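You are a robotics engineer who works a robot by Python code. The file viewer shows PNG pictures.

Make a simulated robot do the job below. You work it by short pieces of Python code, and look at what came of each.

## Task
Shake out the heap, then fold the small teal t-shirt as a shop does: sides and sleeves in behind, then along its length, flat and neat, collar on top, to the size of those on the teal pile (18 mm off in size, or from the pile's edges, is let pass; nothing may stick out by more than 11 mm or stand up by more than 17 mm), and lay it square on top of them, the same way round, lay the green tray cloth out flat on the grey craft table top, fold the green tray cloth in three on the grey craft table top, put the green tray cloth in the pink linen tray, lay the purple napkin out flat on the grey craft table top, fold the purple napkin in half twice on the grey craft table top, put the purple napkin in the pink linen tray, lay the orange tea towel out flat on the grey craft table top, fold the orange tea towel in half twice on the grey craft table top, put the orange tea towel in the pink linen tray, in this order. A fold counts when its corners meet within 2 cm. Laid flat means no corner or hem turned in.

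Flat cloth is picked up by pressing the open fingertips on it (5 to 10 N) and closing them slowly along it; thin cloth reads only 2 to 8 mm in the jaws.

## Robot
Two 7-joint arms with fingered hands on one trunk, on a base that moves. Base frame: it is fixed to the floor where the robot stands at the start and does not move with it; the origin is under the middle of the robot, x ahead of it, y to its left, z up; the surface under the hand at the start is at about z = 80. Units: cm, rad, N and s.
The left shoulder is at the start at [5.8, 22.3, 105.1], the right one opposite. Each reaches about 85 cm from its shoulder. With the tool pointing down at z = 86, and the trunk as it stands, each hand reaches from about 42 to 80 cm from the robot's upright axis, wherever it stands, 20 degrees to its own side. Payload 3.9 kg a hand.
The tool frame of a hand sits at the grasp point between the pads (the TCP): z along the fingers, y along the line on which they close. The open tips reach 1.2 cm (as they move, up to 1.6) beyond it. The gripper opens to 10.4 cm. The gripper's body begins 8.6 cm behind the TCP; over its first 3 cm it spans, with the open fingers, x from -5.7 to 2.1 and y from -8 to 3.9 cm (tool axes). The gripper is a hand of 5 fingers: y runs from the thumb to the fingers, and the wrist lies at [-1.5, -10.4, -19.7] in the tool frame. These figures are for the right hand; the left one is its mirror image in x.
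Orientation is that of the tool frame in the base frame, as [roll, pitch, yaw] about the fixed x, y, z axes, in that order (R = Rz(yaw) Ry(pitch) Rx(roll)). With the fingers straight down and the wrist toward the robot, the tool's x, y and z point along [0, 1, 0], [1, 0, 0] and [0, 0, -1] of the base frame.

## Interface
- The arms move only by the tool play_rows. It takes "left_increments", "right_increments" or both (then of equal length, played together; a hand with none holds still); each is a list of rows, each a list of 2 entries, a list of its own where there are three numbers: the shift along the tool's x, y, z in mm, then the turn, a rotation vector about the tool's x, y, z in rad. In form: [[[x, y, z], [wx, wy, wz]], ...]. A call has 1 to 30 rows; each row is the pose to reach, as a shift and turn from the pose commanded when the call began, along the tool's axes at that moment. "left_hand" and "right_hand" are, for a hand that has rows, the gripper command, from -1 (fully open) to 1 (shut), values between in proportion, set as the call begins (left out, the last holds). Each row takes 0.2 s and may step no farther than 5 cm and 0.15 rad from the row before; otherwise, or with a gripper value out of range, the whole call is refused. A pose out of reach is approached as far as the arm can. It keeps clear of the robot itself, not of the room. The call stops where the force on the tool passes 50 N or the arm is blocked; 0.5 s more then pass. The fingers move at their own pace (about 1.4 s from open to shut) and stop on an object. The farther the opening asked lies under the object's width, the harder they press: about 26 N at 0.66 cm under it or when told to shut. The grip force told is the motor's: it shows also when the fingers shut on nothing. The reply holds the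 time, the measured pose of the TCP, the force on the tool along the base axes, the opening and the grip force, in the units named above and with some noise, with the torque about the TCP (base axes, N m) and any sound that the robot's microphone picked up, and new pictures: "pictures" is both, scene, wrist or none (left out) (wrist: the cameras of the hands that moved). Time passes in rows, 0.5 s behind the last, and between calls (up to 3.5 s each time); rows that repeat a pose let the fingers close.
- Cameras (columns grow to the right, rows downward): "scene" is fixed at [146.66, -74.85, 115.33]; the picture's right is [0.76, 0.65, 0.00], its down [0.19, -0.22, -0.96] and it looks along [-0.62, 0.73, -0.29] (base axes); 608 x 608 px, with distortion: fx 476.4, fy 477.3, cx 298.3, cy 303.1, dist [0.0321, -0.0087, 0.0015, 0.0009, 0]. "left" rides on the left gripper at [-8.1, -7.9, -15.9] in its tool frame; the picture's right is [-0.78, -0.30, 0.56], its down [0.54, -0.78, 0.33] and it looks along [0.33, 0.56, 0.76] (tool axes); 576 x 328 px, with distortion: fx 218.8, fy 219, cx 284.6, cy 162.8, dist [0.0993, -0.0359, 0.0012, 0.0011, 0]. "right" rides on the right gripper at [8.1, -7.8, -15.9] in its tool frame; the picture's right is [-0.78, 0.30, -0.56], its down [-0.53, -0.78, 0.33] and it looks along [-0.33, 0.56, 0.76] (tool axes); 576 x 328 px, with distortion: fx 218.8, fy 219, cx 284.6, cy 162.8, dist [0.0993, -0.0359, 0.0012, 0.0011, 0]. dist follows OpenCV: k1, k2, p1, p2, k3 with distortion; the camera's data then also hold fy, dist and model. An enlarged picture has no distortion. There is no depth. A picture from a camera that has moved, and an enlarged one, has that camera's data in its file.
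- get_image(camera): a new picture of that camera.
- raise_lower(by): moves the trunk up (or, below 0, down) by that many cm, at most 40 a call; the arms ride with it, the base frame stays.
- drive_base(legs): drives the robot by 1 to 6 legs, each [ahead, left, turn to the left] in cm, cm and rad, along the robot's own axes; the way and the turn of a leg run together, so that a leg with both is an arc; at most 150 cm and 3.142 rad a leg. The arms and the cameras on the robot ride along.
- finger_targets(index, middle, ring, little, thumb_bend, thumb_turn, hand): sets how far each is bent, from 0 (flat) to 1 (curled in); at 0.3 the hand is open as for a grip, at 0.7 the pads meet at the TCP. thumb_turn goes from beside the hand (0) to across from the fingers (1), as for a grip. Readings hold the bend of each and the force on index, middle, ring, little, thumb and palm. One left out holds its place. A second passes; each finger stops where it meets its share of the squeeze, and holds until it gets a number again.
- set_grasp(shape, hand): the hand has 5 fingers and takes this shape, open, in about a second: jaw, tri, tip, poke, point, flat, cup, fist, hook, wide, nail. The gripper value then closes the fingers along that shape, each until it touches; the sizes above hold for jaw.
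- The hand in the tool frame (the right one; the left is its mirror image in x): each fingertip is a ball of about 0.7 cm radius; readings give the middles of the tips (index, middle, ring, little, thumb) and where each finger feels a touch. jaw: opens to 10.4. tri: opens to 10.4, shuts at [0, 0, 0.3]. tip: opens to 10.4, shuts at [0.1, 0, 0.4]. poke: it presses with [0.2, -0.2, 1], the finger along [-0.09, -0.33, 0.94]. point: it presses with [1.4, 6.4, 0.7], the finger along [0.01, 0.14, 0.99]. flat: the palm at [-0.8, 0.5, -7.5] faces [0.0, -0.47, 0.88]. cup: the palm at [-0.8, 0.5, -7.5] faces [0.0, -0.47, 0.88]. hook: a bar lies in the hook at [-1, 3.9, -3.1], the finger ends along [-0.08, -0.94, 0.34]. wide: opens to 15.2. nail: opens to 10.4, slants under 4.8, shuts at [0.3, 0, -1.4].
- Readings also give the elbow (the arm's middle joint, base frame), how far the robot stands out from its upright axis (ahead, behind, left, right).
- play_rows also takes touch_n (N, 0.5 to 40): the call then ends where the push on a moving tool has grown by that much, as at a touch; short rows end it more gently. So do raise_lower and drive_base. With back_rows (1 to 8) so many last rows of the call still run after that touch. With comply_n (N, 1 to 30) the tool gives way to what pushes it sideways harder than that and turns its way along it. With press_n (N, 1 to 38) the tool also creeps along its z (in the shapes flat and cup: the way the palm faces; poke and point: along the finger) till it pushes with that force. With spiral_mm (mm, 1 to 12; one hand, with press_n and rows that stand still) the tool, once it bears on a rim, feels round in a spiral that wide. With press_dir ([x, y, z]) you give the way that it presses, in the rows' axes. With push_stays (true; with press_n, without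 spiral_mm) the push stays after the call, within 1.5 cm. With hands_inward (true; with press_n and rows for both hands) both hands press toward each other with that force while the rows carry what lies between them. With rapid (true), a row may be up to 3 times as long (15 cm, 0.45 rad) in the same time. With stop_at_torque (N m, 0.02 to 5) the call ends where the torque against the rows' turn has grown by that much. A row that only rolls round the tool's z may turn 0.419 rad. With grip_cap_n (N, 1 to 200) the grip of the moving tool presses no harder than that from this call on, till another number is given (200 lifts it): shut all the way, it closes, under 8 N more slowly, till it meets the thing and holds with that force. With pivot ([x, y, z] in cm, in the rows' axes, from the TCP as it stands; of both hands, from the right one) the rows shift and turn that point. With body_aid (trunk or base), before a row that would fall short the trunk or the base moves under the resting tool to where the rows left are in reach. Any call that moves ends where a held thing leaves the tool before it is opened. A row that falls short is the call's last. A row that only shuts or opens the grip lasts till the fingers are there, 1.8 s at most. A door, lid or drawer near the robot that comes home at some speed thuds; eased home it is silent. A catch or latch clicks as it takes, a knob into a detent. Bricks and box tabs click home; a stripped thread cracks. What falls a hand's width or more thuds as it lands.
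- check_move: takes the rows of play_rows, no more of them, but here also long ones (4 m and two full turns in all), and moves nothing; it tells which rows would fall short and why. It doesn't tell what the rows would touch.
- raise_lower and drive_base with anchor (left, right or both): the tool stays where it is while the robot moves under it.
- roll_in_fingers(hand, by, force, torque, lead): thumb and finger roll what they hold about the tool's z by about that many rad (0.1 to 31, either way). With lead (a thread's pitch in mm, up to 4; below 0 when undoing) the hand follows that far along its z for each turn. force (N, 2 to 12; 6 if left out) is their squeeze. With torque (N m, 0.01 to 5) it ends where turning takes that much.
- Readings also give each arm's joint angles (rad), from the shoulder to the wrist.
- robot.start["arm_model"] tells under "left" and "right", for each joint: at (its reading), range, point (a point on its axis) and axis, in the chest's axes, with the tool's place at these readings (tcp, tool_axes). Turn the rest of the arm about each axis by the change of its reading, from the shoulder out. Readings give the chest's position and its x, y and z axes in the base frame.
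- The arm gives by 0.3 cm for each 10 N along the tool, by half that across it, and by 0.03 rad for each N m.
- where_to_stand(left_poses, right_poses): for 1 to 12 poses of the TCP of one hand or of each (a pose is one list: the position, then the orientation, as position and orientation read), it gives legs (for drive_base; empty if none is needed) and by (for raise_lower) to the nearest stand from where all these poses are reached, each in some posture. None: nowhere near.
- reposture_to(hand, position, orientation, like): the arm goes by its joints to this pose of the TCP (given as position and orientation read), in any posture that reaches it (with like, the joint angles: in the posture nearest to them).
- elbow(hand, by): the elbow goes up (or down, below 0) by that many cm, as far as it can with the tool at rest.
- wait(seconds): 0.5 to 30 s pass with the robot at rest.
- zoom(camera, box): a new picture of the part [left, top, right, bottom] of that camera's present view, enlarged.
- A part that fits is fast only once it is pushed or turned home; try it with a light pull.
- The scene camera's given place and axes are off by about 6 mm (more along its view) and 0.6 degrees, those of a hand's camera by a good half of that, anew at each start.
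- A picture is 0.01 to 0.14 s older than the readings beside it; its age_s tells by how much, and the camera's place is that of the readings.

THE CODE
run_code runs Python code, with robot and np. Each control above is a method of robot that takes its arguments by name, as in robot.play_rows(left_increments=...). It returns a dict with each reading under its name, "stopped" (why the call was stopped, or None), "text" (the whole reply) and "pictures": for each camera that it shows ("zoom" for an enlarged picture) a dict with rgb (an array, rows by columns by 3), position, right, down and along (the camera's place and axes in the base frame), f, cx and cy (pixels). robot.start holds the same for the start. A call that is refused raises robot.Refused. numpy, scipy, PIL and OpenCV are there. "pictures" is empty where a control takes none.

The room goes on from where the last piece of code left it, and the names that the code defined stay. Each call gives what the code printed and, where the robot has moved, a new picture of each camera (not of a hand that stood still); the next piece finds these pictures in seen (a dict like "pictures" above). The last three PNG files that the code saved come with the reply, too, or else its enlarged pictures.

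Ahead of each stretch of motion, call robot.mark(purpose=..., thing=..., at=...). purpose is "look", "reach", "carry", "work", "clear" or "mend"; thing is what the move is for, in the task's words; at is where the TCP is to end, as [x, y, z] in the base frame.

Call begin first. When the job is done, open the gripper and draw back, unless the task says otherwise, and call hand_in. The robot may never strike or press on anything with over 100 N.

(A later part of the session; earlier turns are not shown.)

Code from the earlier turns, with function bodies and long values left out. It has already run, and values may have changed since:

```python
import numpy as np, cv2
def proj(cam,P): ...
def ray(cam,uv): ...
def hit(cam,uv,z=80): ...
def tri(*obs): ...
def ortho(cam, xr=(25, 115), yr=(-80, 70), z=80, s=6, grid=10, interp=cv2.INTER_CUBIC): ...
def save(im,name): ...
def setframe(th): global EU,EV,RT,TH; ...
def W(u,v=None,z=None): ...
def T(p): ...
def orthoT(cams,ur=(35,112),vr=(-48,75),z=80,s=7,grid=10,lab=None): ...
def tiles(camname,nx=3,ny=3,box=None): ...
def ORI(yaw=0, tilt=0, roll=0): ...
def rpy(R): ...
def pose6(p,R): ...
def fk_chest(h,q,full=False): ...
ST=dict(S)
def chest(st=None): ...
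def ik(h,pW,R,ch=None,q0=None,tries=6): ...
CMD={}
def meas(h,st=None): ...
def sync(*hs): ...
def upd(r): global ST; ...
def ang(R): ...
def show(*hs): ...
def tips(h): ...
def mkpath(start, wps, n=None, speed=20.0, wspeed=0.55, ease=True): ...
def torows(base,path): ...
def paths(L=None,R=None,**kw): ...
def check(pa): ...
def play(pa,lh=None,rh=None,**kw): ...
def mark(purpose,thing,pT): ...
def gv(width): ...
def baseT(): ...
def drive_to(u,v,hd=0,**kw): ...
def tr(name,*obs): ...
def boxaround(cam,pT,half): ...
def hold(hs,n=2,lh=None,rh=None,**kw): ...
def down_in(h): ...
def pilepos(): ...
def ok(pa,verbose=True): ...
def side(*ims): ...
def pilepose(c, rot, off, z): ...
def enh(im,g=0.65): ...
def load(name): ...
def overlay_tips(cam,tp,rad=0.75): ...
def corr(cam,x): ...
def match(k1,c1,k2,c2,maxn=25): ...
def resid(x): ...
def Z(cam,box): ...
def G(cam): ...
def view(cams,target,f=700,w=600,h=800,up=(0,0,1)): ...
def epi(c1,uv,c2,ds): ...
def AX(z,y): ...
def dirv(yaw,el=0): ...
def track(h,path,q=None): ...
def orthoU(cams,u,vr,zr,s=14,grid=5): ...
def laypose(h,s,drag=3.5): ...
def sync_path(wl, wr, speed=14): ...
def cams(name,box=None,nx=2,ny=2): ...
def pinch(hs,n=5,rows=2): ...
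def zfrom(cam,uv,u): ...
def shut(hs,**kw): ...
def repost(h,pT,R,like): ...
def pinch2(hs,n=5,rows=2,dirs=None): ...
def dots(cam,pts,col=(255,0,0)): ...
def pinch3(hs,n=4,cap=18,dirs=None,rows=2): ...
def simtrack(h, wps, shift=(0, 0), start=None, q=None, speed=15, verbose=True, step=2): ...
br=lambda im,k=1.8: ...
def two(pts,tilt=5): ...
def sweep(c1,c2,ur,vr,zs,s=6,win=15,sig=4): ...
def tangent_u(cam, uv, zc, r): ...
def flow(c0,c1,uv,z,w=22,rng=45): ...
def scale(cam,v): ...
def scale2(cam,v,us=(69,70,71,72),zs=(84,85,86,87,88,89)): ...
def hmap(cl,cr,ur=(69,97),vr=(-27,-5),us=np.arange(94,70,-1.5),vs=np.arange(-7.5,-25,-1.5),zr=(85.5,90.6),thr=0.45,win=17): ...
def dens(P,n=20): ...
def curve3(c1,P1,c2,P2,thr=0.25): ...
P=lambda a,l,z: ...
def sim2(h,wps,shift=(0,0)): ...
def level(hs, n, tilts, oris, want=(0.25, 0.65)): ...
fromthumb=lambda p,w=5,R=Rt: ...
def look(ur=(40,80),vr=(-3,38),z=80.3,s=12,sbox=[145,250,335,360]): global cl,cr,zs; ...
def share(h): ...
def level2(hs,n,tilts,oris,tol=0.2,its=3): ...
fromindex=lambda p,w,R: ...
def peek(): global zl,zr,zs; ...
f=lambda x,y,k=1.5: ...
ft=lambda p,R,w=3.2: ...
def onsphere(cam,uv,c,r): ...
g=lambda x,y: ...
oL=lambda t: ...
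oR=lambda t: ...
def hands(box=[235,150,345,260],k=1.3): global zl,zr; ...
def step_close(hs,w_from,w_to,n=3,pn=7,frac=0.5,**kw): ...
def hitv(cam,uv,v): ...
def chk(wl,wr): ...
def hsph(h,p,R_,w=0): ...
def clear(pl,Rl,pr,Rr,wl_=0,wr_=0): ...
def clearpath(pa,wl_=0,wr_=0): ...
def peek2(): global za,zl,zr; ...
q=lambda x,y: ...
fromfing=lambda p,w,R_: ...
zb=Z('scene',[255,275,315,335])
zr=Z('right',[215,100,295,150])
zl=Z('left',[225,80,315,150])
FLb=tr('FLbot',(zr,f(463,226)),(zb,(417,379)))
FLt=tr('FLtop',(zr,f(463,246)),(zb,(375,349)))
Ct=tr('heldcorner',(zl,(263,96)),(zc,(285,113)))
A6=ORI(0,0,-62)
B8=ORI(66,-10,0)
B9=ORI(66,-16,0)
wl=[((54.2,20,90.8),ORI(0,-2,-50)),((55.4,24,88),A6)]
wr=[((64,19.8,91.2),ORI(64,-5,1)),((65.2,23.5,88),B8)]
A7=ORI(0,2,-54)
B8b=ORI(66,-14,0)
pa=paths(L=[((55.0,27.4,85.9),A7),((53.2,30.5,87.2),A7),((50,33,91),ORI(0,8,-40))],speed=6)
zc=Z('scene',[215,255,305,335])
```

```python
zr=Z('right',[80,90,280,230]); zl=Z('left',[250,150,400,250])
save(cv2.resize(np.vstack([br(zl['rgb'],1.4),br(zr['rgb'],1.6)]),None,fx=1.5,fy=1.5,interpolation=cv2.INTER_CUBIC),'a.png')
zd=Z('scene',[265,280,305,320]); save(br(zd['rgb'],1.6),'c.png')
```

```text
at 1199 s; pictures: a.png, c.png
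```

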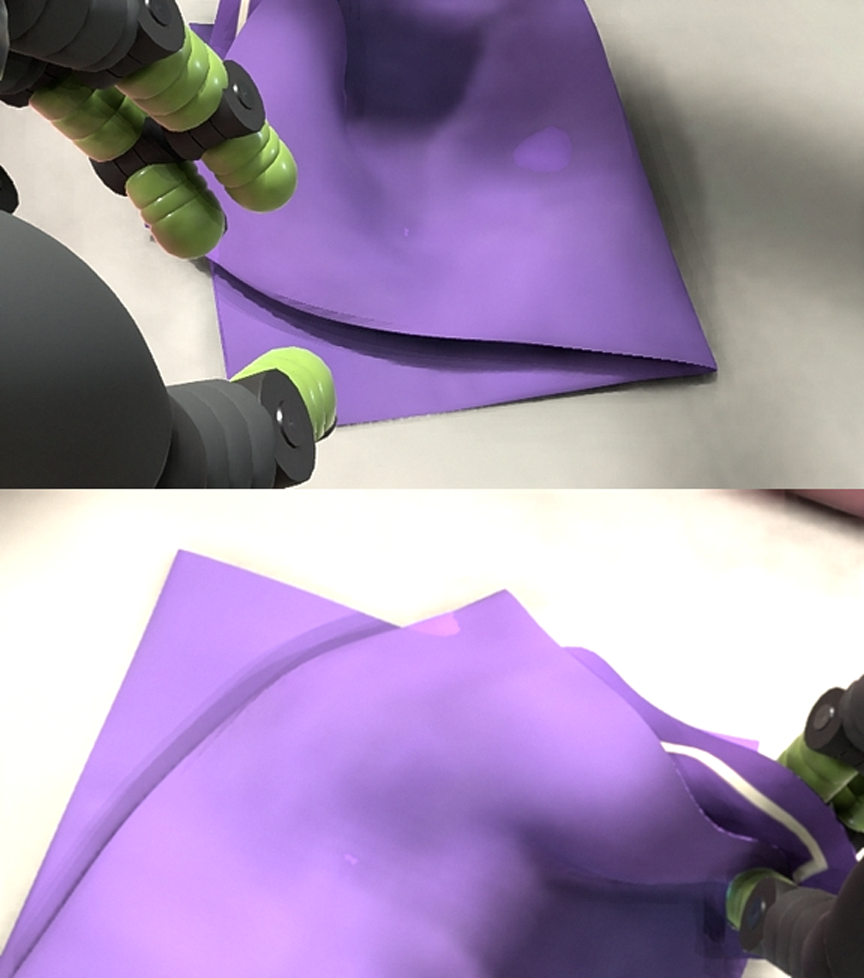

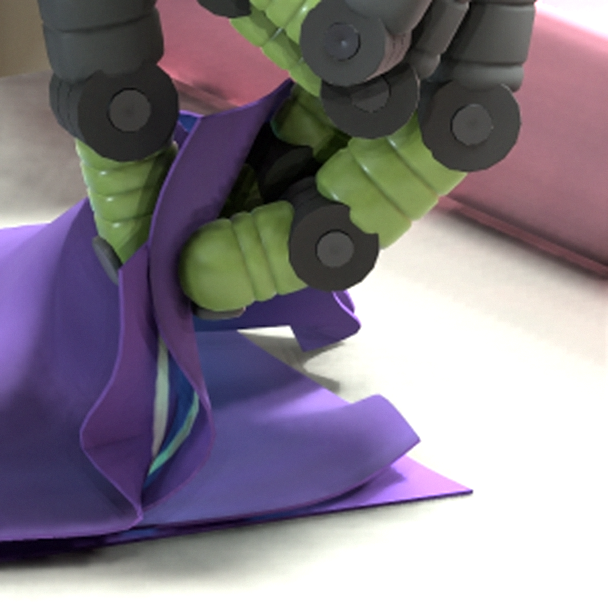

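```python
fr=lambda x,y:(x/1.5,(y-489)/1.5)
tr('corner',(zr,fr(507,590)),(zl,f(149,228))); tr('corner2',(zr,fr(507,590)),(zd,(352,293))); tr('corner3',(zr,fr(507,590)),(zd,(302,350)))
print('NL',np.round(T(hit(zr,fr(179,549),80.6)),1),'N2',np.round(T(hit(zl,f(716,369),80.6)),1))
curve3(zr,np.array([fr(507,590),fr(455,611),fr(400,628),fr(340,650),fr(280,683),fr(220,730),fr(160,790),fr(90,865)]),zl,np.array([f(149,228),f(175,243),f(210,262),f(260,290),f(330,318),f(420,335),f(520,343),f(620,353),f(716,369)]))
```

```text
corner [59.25 32.91 80.44] [0.14 0.14]
corner2 [59.34 32.99 80.84] [0.11 0.11]
corner3 [59.17 32.71 80.03] [0.47 0.47]
NL [52.2 32.2 80.6] N2 [50.1 19.1 80.6]
[338.    67.33] [[59.3, 32.9, 80.4]]
[303.33  81.33] [[58.1, 32.1, 80.6]]
[266.67  92.67] [[56.9, 31.3, 80.9]]
[226.67 107.33] [[55.7, 30.4, 81.1]]
[186.67 129.33] [[54.7, 29.4, 81.2]]
[146.67 160.67] [[53.8, 28.1, 81.3]]
[106.67 200.67] [[53.0, 26.6, 81.3]]
[ 60.   250.67] [[52.2, 25.0, 81.6]]
at 1199 s; pictures: none, as the robot has not moved
```

```python
A8=ORI(-48,20,-6); wA=3.0
th0=np.array([55.7,32.4,81.15])
pA=fromthumb(th0,wA,A8); print(pA)
s,rr=hsph('left',pA,A8,wA); print('rim',np.round((np.hypot(np.maximum(38.2-s[:,1],0),np.maximum(s[:,2]-84.4,0))-rr).min(),1))
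pa=paths(L=[(pA+[-1.5,1,3.5],ORI(-36,17,-14)),(pA+[0,0,0.9],A8),(pA,A8)],speed=7)
mark('reach','purple napkin',pA)
if ok(pa) and clearpath(pa,wA,0)>1.0: play(pa,lh=gv(wA),touch_n=4)
show(); print(np.round(tips('left'),1))
zl=Z('left',[235,150,365,260]); zr=Z('right',[80,70,280,210])
save(cv2.resize(np.vstack([br(zl['rgb'],1.4),br(zr['rgb'],1.6)]),None,fx=1.5,fy=1.5,interpolation=cv2.INTER_CUBIC),'a.png')
```

```text
[57.05 30.94 82.17]
rim 1.1
OK
clearance (4.3, 6, 3) row 11 of 12
L T [57.11 31.02 82.09] ytr [-48.1  20.3  -6.2] F [-0.5 -0.2  0.8] w 3.12 gf 0.0 ff [0.0, 0.1, 0.0, 0.1, 0.1, 0.0] q [ 1.52  1.02 -1.53  1.92  1.47 -0.46  0.04]
R T [66.02 25.74 84.78] ytr [ 65.7 -14.2  -0. ] F [-0.1  0.2 -0.7] w 0.4 gf 11.2 ff [0.1, 0.0, 0.1, 0.1, 0.1, 0.0] q [ 1.73 -0.04 -1.43  0.77  1.59 -1.28 -0.36]
  t 1204.5 stopped None
[[57.8 28.7 82.6]
 [59.2 30.  82.5]
 [57.7 34.9 86.8]
 [58.4 35.9 87.2]
 [55.8 32.4 81. ]]
at 1204 s; pictures: scene, left, a.png
```

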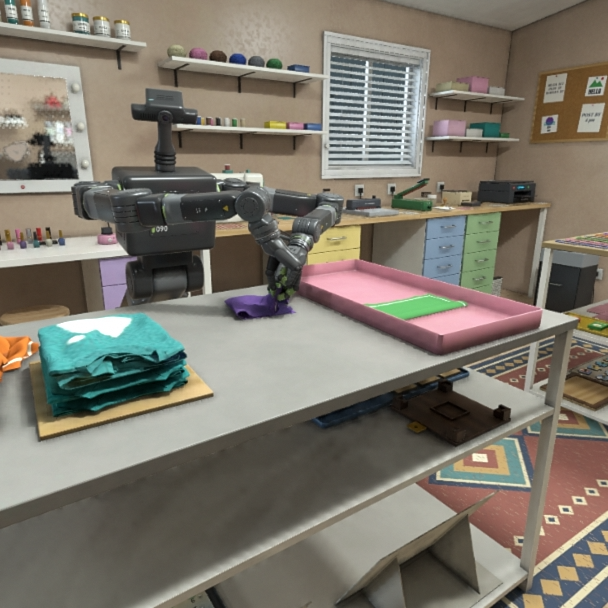

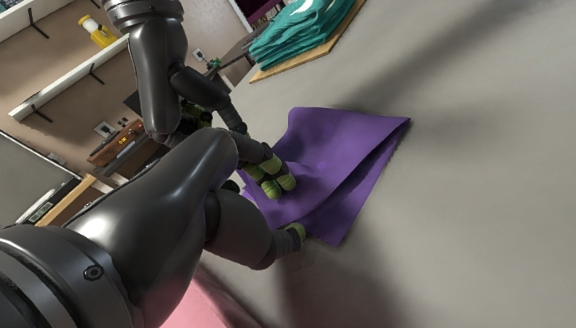

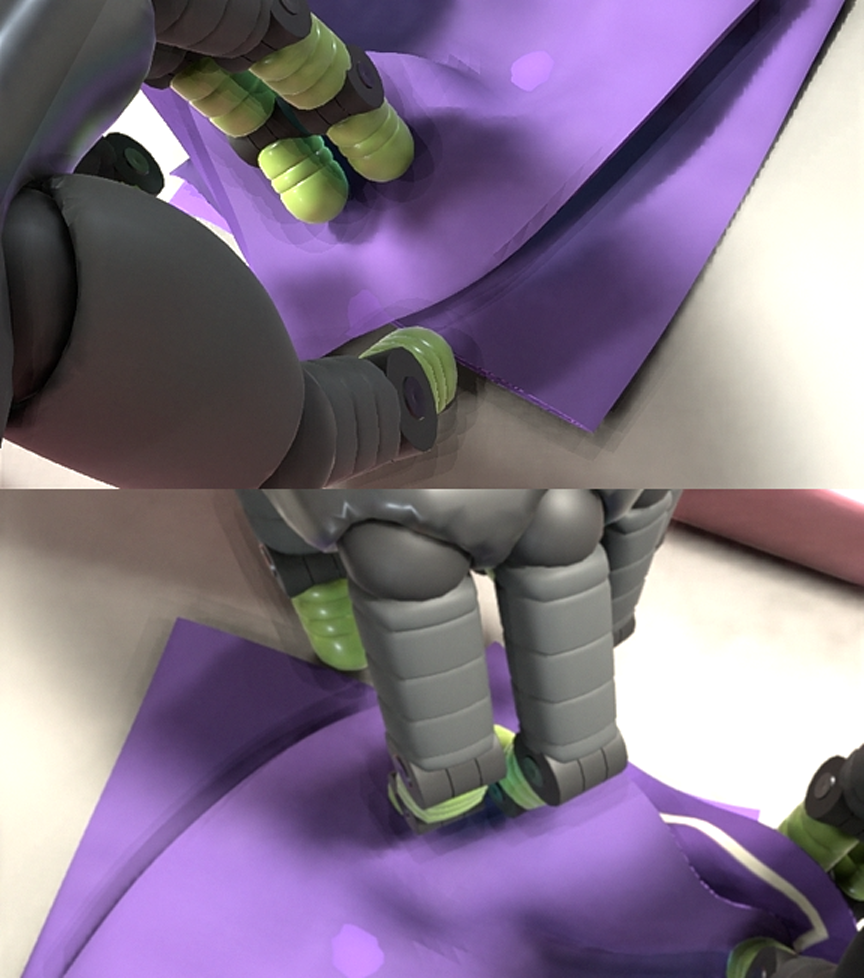

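```python
curve3(zr,np.array([fr(372,708),fr(330,722),fr(280,752),fr(230,790),fr(180,838),fr(120,905),fr(65,972)]),zl,np.array([f(340,345),f(400,320),f(440,298),f(480,275),f(520,243),f(570,195),f(620,145),f(680,78),f(755,0)]))
curve3(zr,np.array([fr(179,618),fr(140,700),fr(100,790),fr(55,890)]),zl,np.array([f(595,432),f(640,365),f(700,270),f(770,150),f(845,20)]))
curve3(zr,np.array([fr(220,630),fr(260,643),fr(310,660)]),zl,np.array([f(595,432),f(540,405),f(490,378),f(440,350),f(395,322)]))
```

```text
[248. 146.] [[56.4, 30.9, 80.6]]
[220.   155.33] [[55.5, 30.3, 80.8]]
[186.67 175.33] [[54.7, 29.4, 81.0]]
[153.33 200.67] [[53.9, 28.3, 81.2]]
[120.   232.67] [[53.2, 27.1, 81.3]]
[ 80.   277.33] [[52.5, 25.6, 81.5]]
[ 43.33 322.  ] [[51.9, 24.2, 81.5]]
[119.33  86.  ] [[52.1, 32.2, 80.4]]
[ 93.33 140.67] [[51.8, 30.2, 80.2]]
[ 66.67 200.67] [[51.4, 28.1, 80.1]]
[ 36.67 267.33] [[51.1, 25.8, 80.1]]
[146.67  94.  ] [[53.0, 32.1, 80.6]]
[173.33 102.67] [[53.8, 32.0, 80.6]]
[206.67 114.  ] [[54.9, 31.8, 80.7]]
at 1204 s; pictures: none, as the robot has not moved
```

```python
p=T(CMD['left'][0]); y=T(A8[:,1])
pa={'left':[(W(p-1.35*y*k+[0.15*k,0.1*k,0.12*k]),A8) for k in (0.4,0.8,1)]}
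mark('mend','purple napkin',p-1.35*y)
play(pa,lh=1,grip_cap_n=10)
for i in range(2):
    if ST['left_gripper_force']>7: break
    hold(['left'],1)
show(); print(np.array(ST['left_fingertips']))
zl=Z('left',[235,150,365,260]); zr=Z('right',[80,70,280,210])
save(cv2.resize(np.vstack([br(zl['rgb'],1.4),br(zr['rgb'],1.6)]),None,fx=1.5,fy=1.5,interpolation=cv2.INTER_CUBIC),'a.png')
```

```text
L T [56.44 32.   81.67] ytr [-48.1  20.4  -6.1] F [ 0.9 -0.7  0.2] w 0.01 gf 9.5 ff [0.1, 0.0, 0.0, 0.1, 0.1, 0.0] q [ 1.51  1.05 -1.53  1.94  1.49 -0.46  0.  ]
R T [66.02 25.73 84.78] ytr [ 65.7 -14.2  -0. ] F [-0.7 -0.5  0.1] w 0.4 gf 10.9 ff [0.0, 0.1, 0.0, 0.0, 0.0, 0.0] q [ 1.73 -0.04 -1.43  0.77  1.59 -1.28 -0.36]
  t 1206.9 stopped None
[[-0.93  0.17  0.35]
 [ 0.88  0.24  0.29]
 [ 2.51 -0.71 -6.01]
 [ 3.63 -0.84 -6.58]
 [ 0.01 -0.4   0.28]]
at 1207 s; pictures: scene, left, a.png
```

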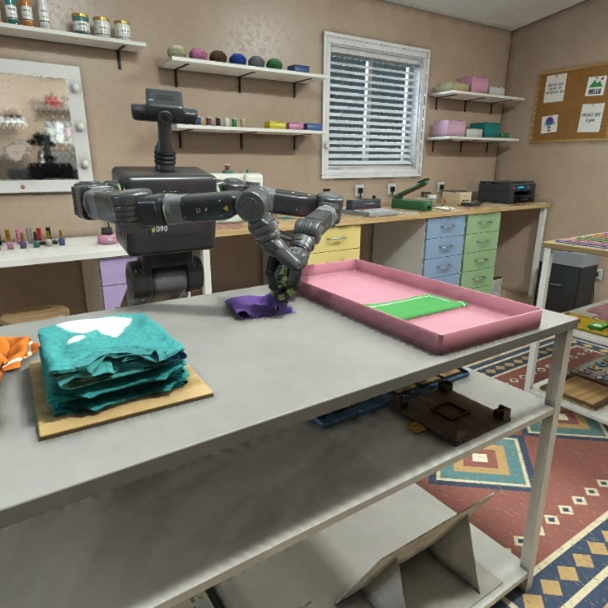

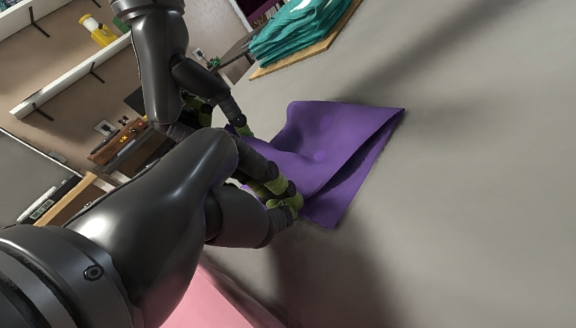

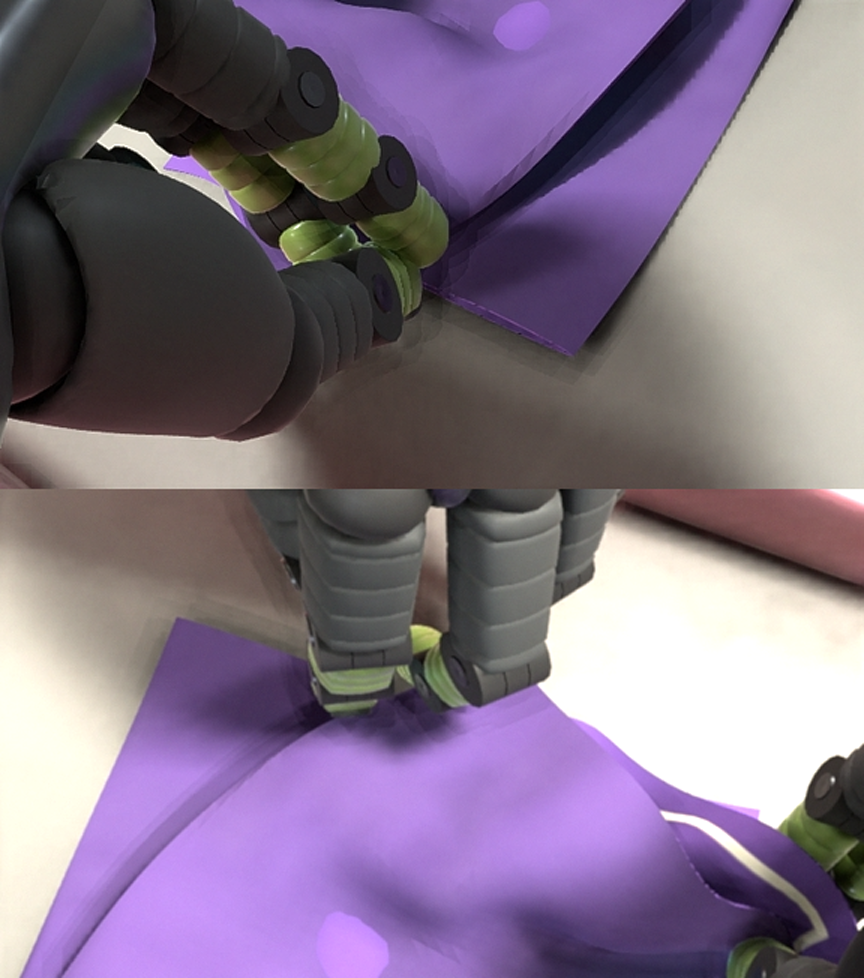

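```python
wA=3.5; Aw=ORI(-18,33,-8); Aw2=ORI(-35,32,-6); Aw3=ORI(-50,30,-4)
fa=lambda p,R_:(fromthumb(np.array(p)+[0,0,0.1],wA,R_),R_)
wl=[fa((53.5,31.5,83.2),ORI(-42,24,-6)),fa((50.0,27.3,82.6),Aw),fa((50.2,26.0,81.15),Aw),fa((52.2,25.3,81.15),Aw),fa((54.3,24.6,81.3),Aw)]
print(sim2('left',wl))
pa=paths(L=wl,speed=7)
if ok(pa) and clearpath(pa,wA,0)>1.0: play(pa,lh=gv(wA))
show('left'); print(np.round(tips('left'),1))
def peek3():
    global zl,zr
    zl=Z('left',[235,150,385,280]); zr=Z('right',[20,90,260,260])
    save(cv2.resize(np.vstack([br(zl['rgb'],1.5),br(zr['rgb'],1.6)]),None,fx=1.5,fy=1.5,interpolation=cv2.INTER_CUBIC),'a.png')
peek3()
```

```text
(np.float64(0.0), array([ 0.96,  0.75, -1.48,  2.01,  0.02, -1.06,  0.26]), array([ 1.49,  1.06, -1.14,  2.39,  1.27, -0.48,  1.24]), array([ 1.03,  0.75, -1.16,  2.21,  0.08, -1.01,  1.21]), array([30., 62., 88.]))
OK
clearance (4.4, 4, 16) row 13 of 14
L T [56.12 23.95 82.84] ytr [-18.1  33.1  -8.1] F [-0.1  0.7 -0.1] w 3.43 gf 0.1 ff [0.0, 0.1, 0.1, 0.0, 0.0, 0.0] q [ 1.1   0.78 -1.24  2.22  0.06 -1.01  1.27]
  t 1210.2 stopped None
[[58.  22.4 84. ]
 [58.5 24.1 83.7]
 [53.9 28.1 86.7]
 [53.9 29.4 87.1]
 [54.1 24.5 81.2]]
at 1210 s; pictures: scene, left, a.png
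```

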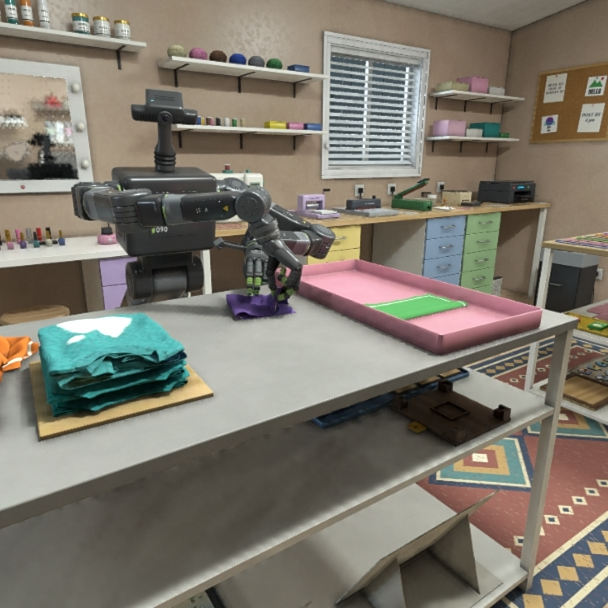

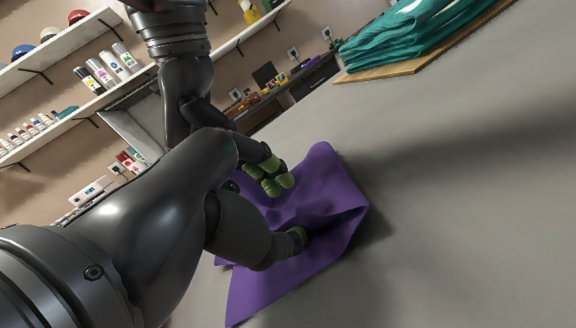

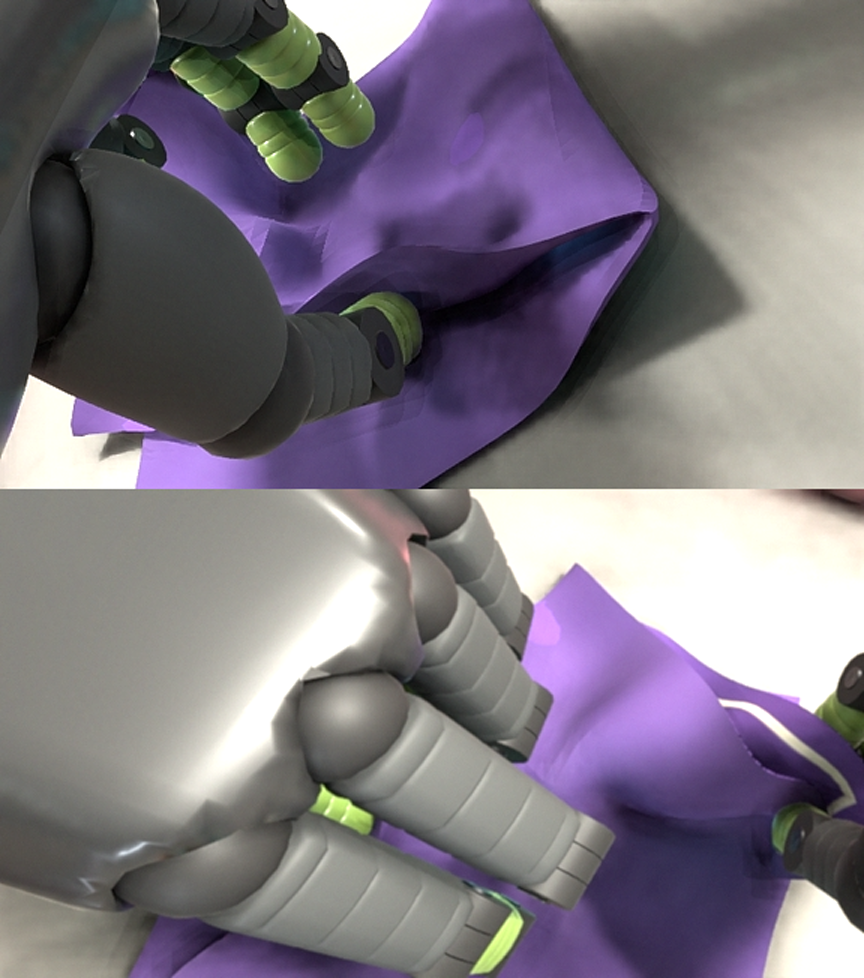

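```python
wl=[fa((55.8,27.0,81.3),Aw2),fa((57.7,29.6,81.3),Aw3)]
pa=paths(L=wl,speed=5)
if ok(pa) and clearpath(pa,wA,0)>1.0: play(pa)
show('left'); print(np.round(tips('left'),1)); peek3()
zc=Z('scene',[215,255,305,335]); save(br(zc['rgb'],1.4),'c.png')
```

```text
OK
clearance (2.3, 4, 0) row 6 of 7
L T [58.96 28.   82.79] ytr [-49.9  30.3  -4.1] F [-0.3  0.3 -0.2] w 3.44 gf 0.0 ff [0.0, 0.1, 0.1, 0.0, 0.0, 0.1] q [ 1.8   0.94 -1.95  1.9   1.04 -0.07  0.52]
  t 1212.6 stopped None
[[59.8 25.7 83.7]
 [61.1 26.9 83.6]
 [59.  32.4 87. ]
 [59.7 33.5 87.5]
 [57.5 29.6 81.2]]
at 1213 s; pictures: scene, left, a.png, c.png
```

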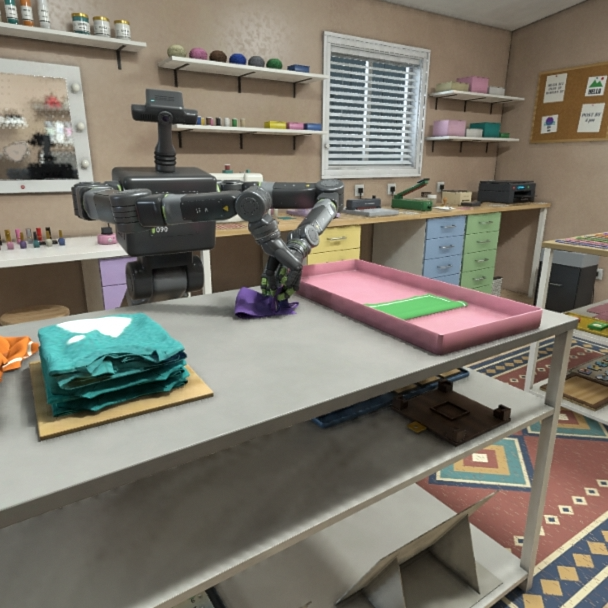

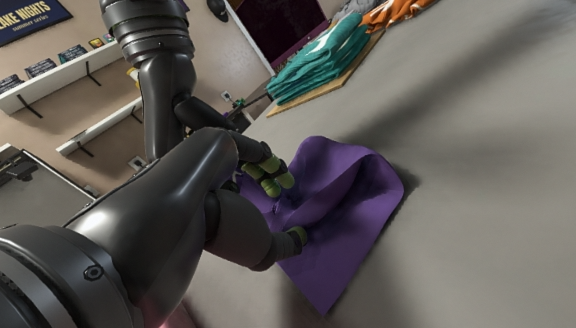

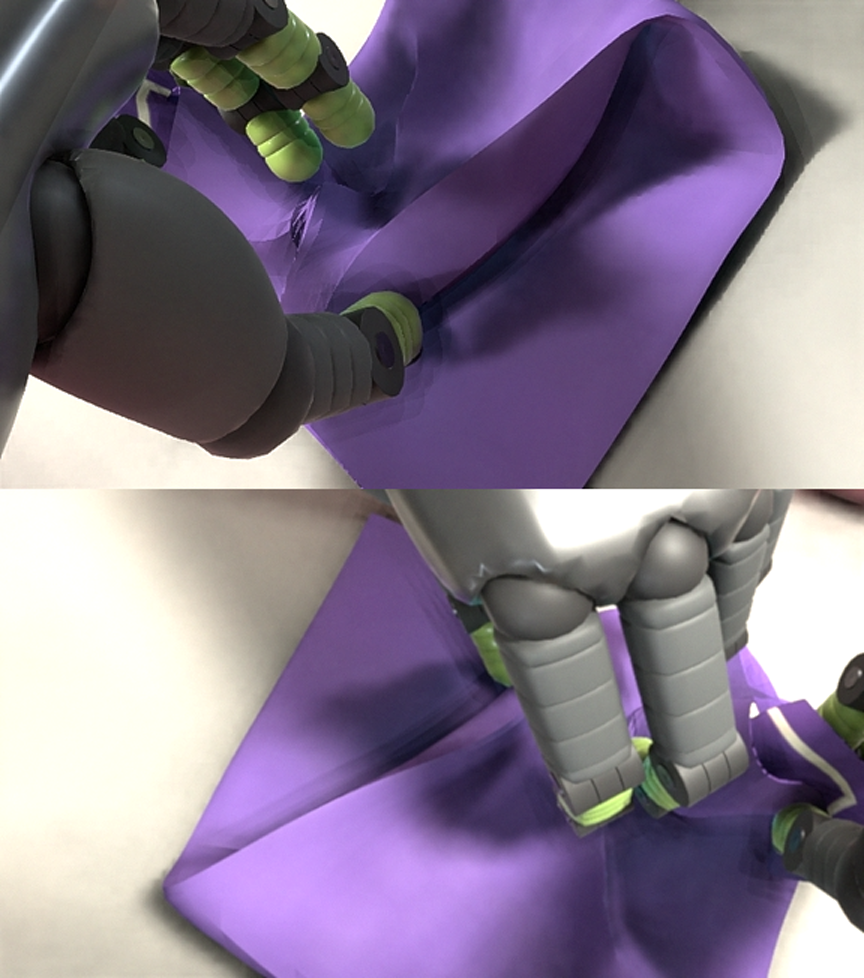

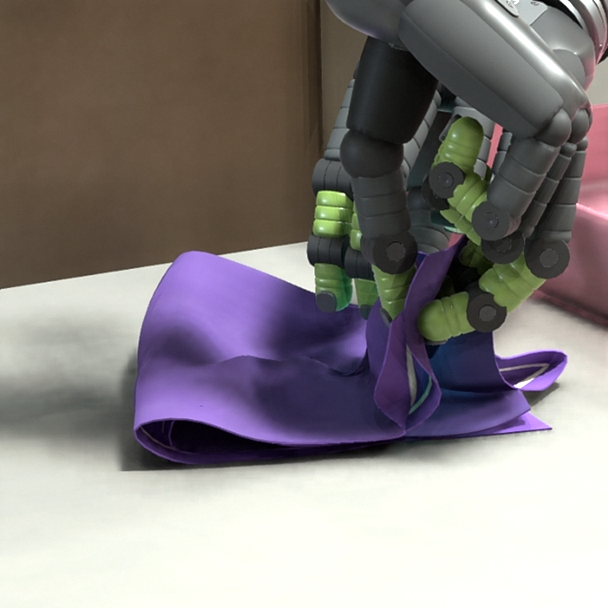

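```python
p=T(CMD['left'][0]); y=T(Aw3[:,1])
pa={'left':[(W(p-0.3*y*k+np.array([0,0,0.35*k])),Aw3) for k in (0.6,1)]}
play(pa,lh=1,grip_cap_n=10)
for i in range(2):
    if ST['left_gripper_force']>7: break
    hold(['left'],1)
show('left'); print(np.array(ST['left_fingertips'])); peek3()
zc=Z('scene',[215,255,305,335]); save(br(zc['rgb'],1.4),'c.png')
```

```text
L T [58.84 28.43 82.99] ytr [-49.8  30.3  -4.2] F [ 0.4 -0.6  0.1] w 0.0 gf 10.1 ff [0.0, 0.1, 0.1, 0.0, 0.0, 0.0] q [ 1.82  0.95 -1.98  1.9   1.05 -0.06  0.52]
  t 1215.0 stopped None
[[-1.01  0.08  0.43]
 [ 0.8   0.31  0.45]
 [ 2.33 -0.65 -6.12]
 [ 3.69 -0.78 -6.71]
 [ 0.13 -0.95  0.34]]
at 1215 s; pictures: scene, left, a.png, c.png
```

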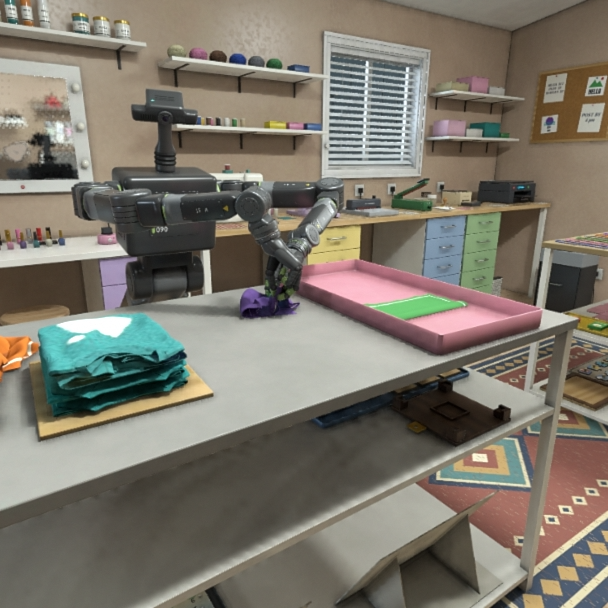

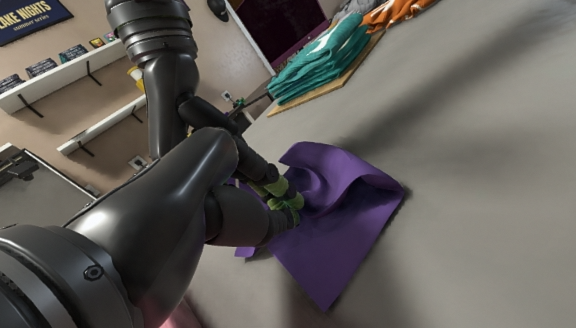

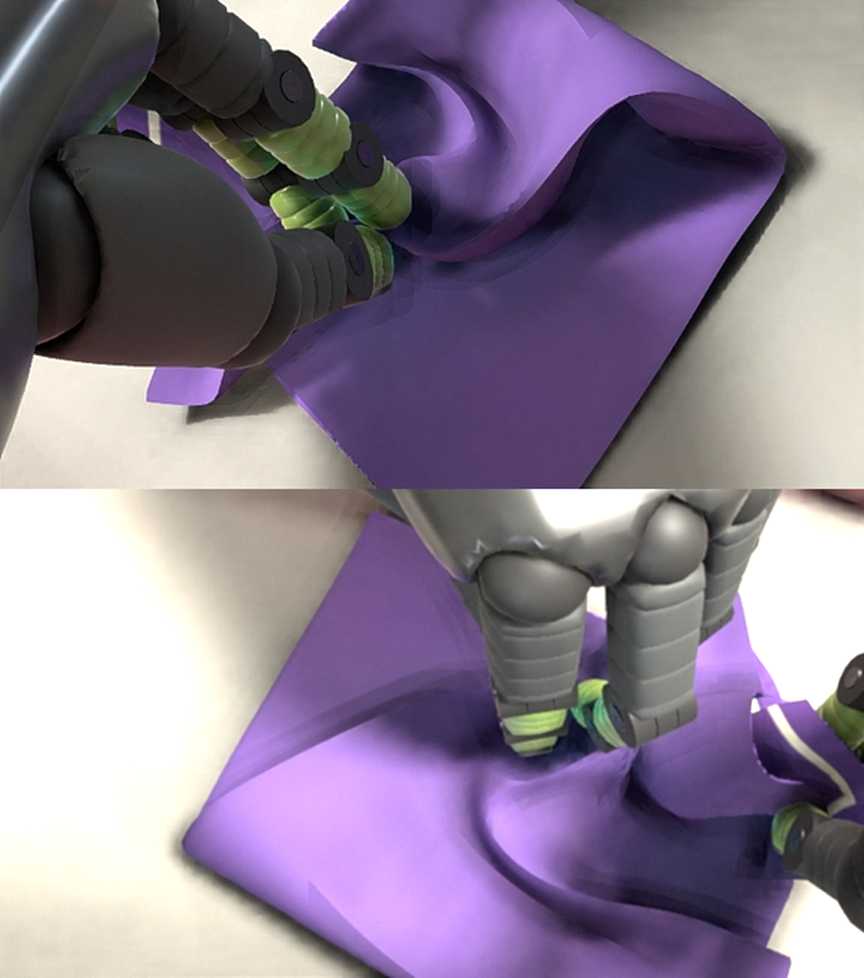

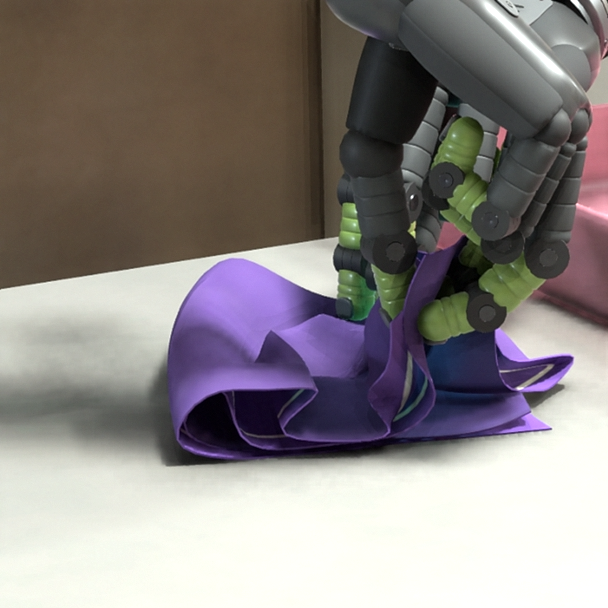

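```python
A9=ORI(-26,20,-16); B10=ORI(64,-4,2)
wl=[((56,25,86.3),ORI(-40,26,-9)),((53.2,18.5,87.3),A9)]
wr=[((65.6,22.5,89),ORI(65,-10,1)),((64.4,16,92),B10)]
pa=sync_path(wl,wr,speed=8)
mark('mend','purple napkin',(53.2,18.5,87.3))
if ok(pa) and clearpath(pa,0,0)>1.2: play(pa)
show(); look((42,76),(-4,40),z=80.3,s=14)
zc=Z('scene',[205,245,305,335]); save(br(zc['rgb'],1.4),'c.png')
```

```text
OK
clearance (3.4, 8, 5) row 0 of 9
L T [53.16 18.59 87.18] ytr [-25.9  20.3 -15.7] F [ 1.6 -0.8  0.5] w 0.0 gf 10.2 ff [0.0, 0.0, 0.1, 0.0, 0.1, 0.1] q [ 1.56  0.73 -1.47  2.18  0.63 -0.92  1.3 ]
R T [64.39 15.81 91.64] ytr [63.8 -4.6  1.9] F [-1.   0.3 -0.8] w 0.4 gf 11.6 ff [0.0, 0.0, 0.1, 0.1, 0.0, 0.0] q [ 1.76  0.38 -1.33  1.23  1.67 -1.27 -0.26]
  t 1218.1 stopped None
at 1218 s; pictures: scene, right, left, b.png, a.png, c.png
```

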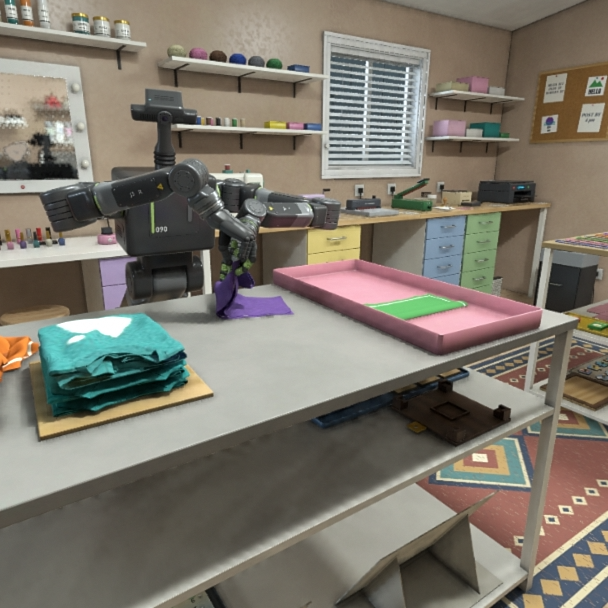

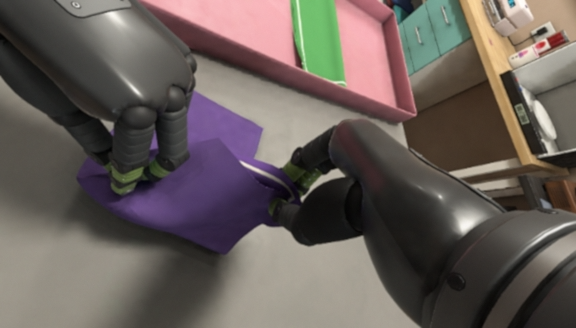

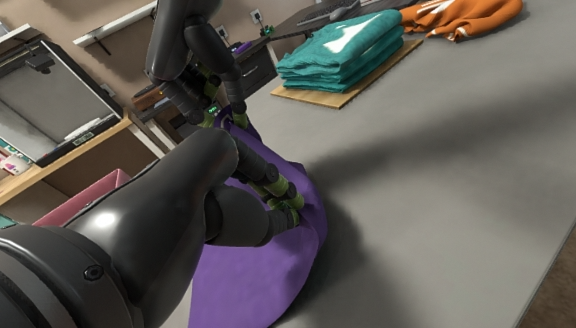

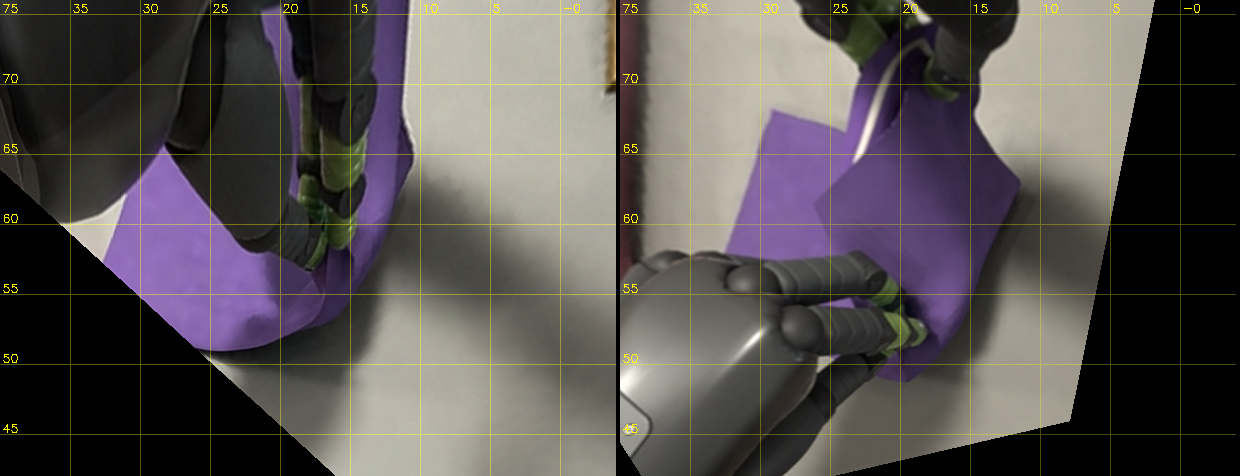

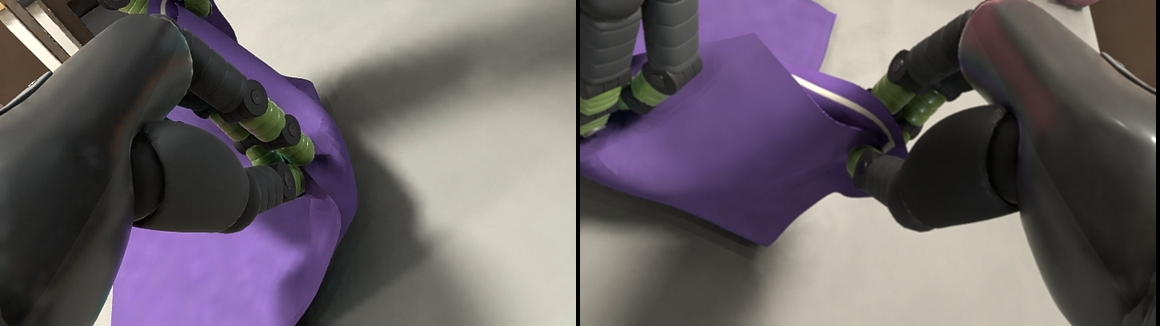

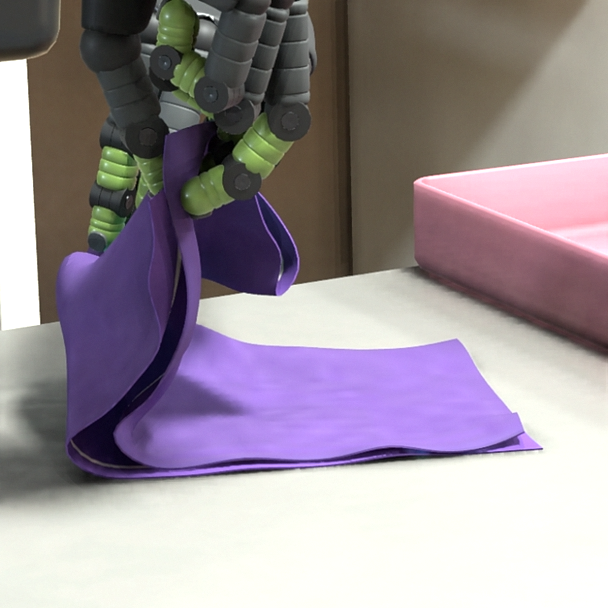

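```python
B11=ORI(66,0,4); A10=ORI(-55,12,10)
wl=[((53.3,18.8,89),A9),((53.2,19.2,90.5),A9)]
wr=[((63.8,16.2,94.5),ORI(65,-2,3)),((62.6,16.5,97.5),B11)]
pa=sync_path(wl,wr,speed=8)
print([round(float(np.linalg.norm(a[0]-b[0])),1) for a,b in zip(pa['left'],pa['right'])])
if ok(pa) and clearpath(pa,0,0)>1.2: play(pa)
pa=paths(L=[((51.8,19.8,91),A9),((49,21.5,92),ORI(-40,16,-3)),((47.5,22,92),A10)],speed=8)
if ok(pa) and clearpath(pa,3,0)>1.2: play(pa,lh=gv(3.2))
show(); look((42,76),(-4,40),z=80.3,s=14)
zc=Z('scene',[205,235,305,335]); save(br(zc['rgb'],1.4),'c.png')
zl=Z('left',[230,90,450,290]); zr=Z('right',[140,100,340,280])
save(cv2.resize(np.vstack([br(zl['rgb'],1.5),br(zr['rgb'],1.6)]),None,fx=1.5,fy=1.5,interpolation=cv2.INTER_CUBIC),'a.png')
```

```text
[12.3, 12.2, 12.1, 12.0, 12.0]
OK
clearance (5.1, 6, 0) row 4 of 5
OK
clearance (4.9, 6, 0) row 0 of 8
L T [47.43 22.01 91.88] ytr [-55.   12.2   9.8] F [-0.4  0.5 -0.4] w 3.36 gf 0.0 ff [0.1, 0.1, 0.0, 0.0, 0.0, 0.0] q [ 1.88  0.78 -1.52  2.32  1.05 -1.01  0.73]
R T [62.58 16.22 97.24] ytr [65.6 -0.1  4. ] F [-0.   1.5 -0.2] w 0.4 gf 11.4 ff [0.0, 0.1, 0.0, 0.0, 0.1, 0.0] q [ 1.82  0.41 -1.26  1.27  1.76 -1.3  -0.25]
  t 1222.3 stopped None
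at 1222 s; pictures: scene, right, left, b.png, c.png, a.png
```

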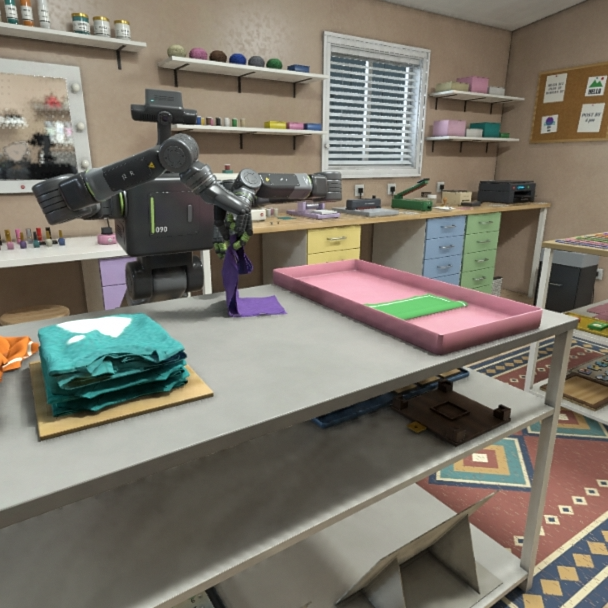

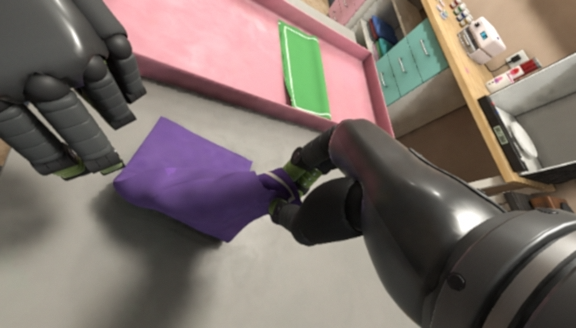

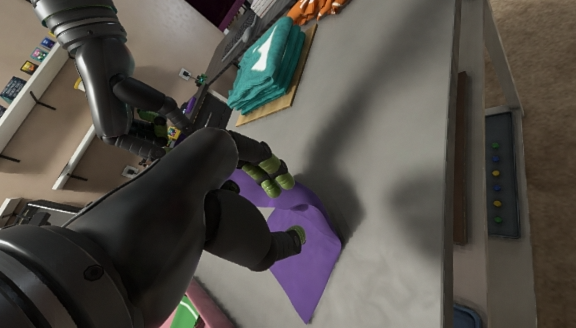

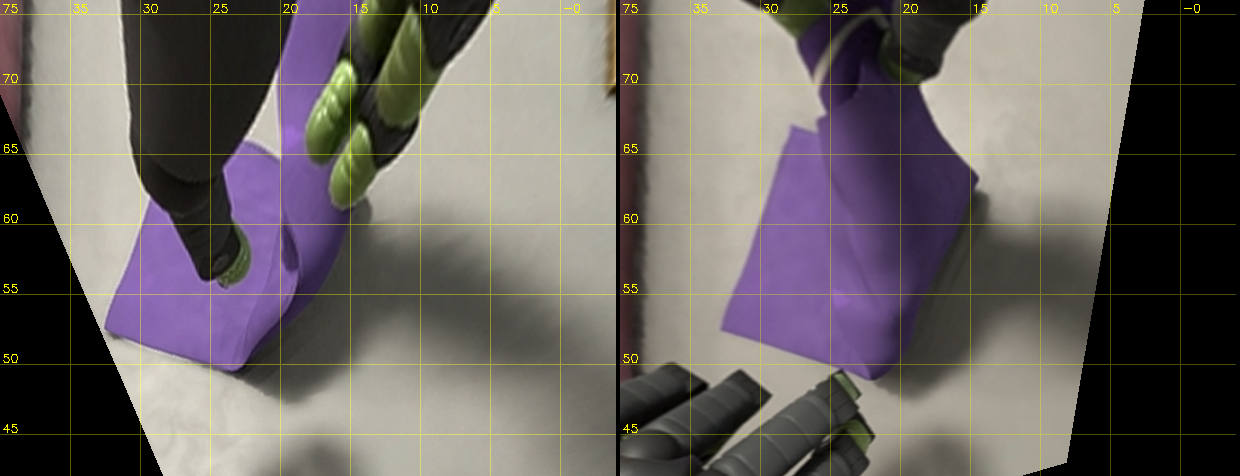

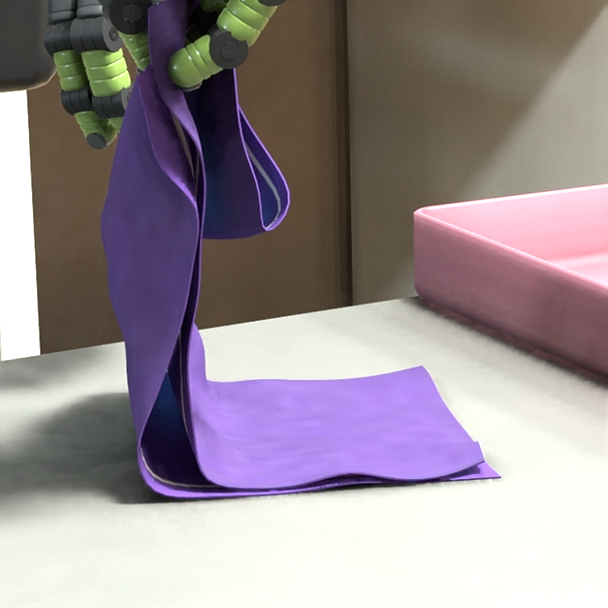

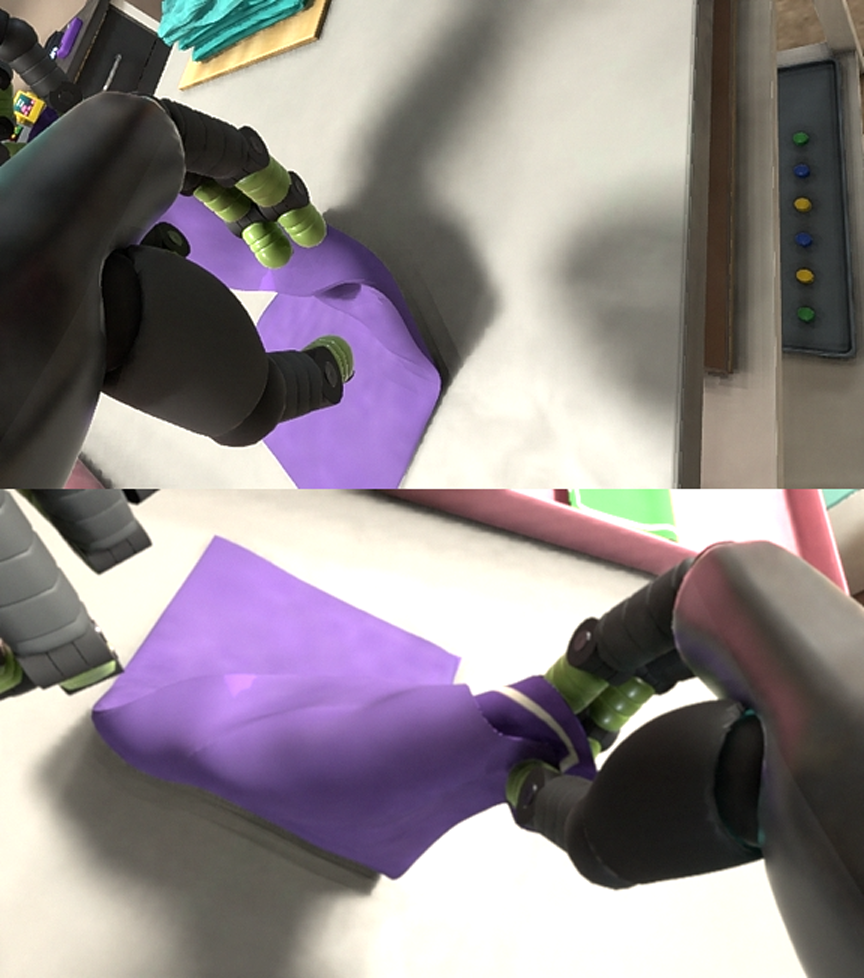

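```python
zr=Z('right',[205,145,315,225]); zd=Z('scene',[220,235,270,290])
save(cv2.resize(br(zr['rgb'],1.8),None,fx=1.6,fy=1.6,interpolation=cv2.INTER_CUBIC),'a.png'); save(br(zd['rgb'],1.7),'b.png')
print(T(zr['position']))
for u in (57,59,61,63): print(u,np.round(zfrom(zc,(275,228),u),1),np.round(proj(zr,W(zfrom(zc,(275,228),u))[None])[0]*1.6))
```

```text
[ 53.24  11.97 113.79]
57 [57.  23.4 88.7] [63. 68.]
59 [59.  22.4 89.2] [180. 126.]
61 [61.  21.4 89.7] [295. 183.]
63 [63.  20.4 90.3] [408. 239.]
at 1222 s; pictures: a.png, b.png
```

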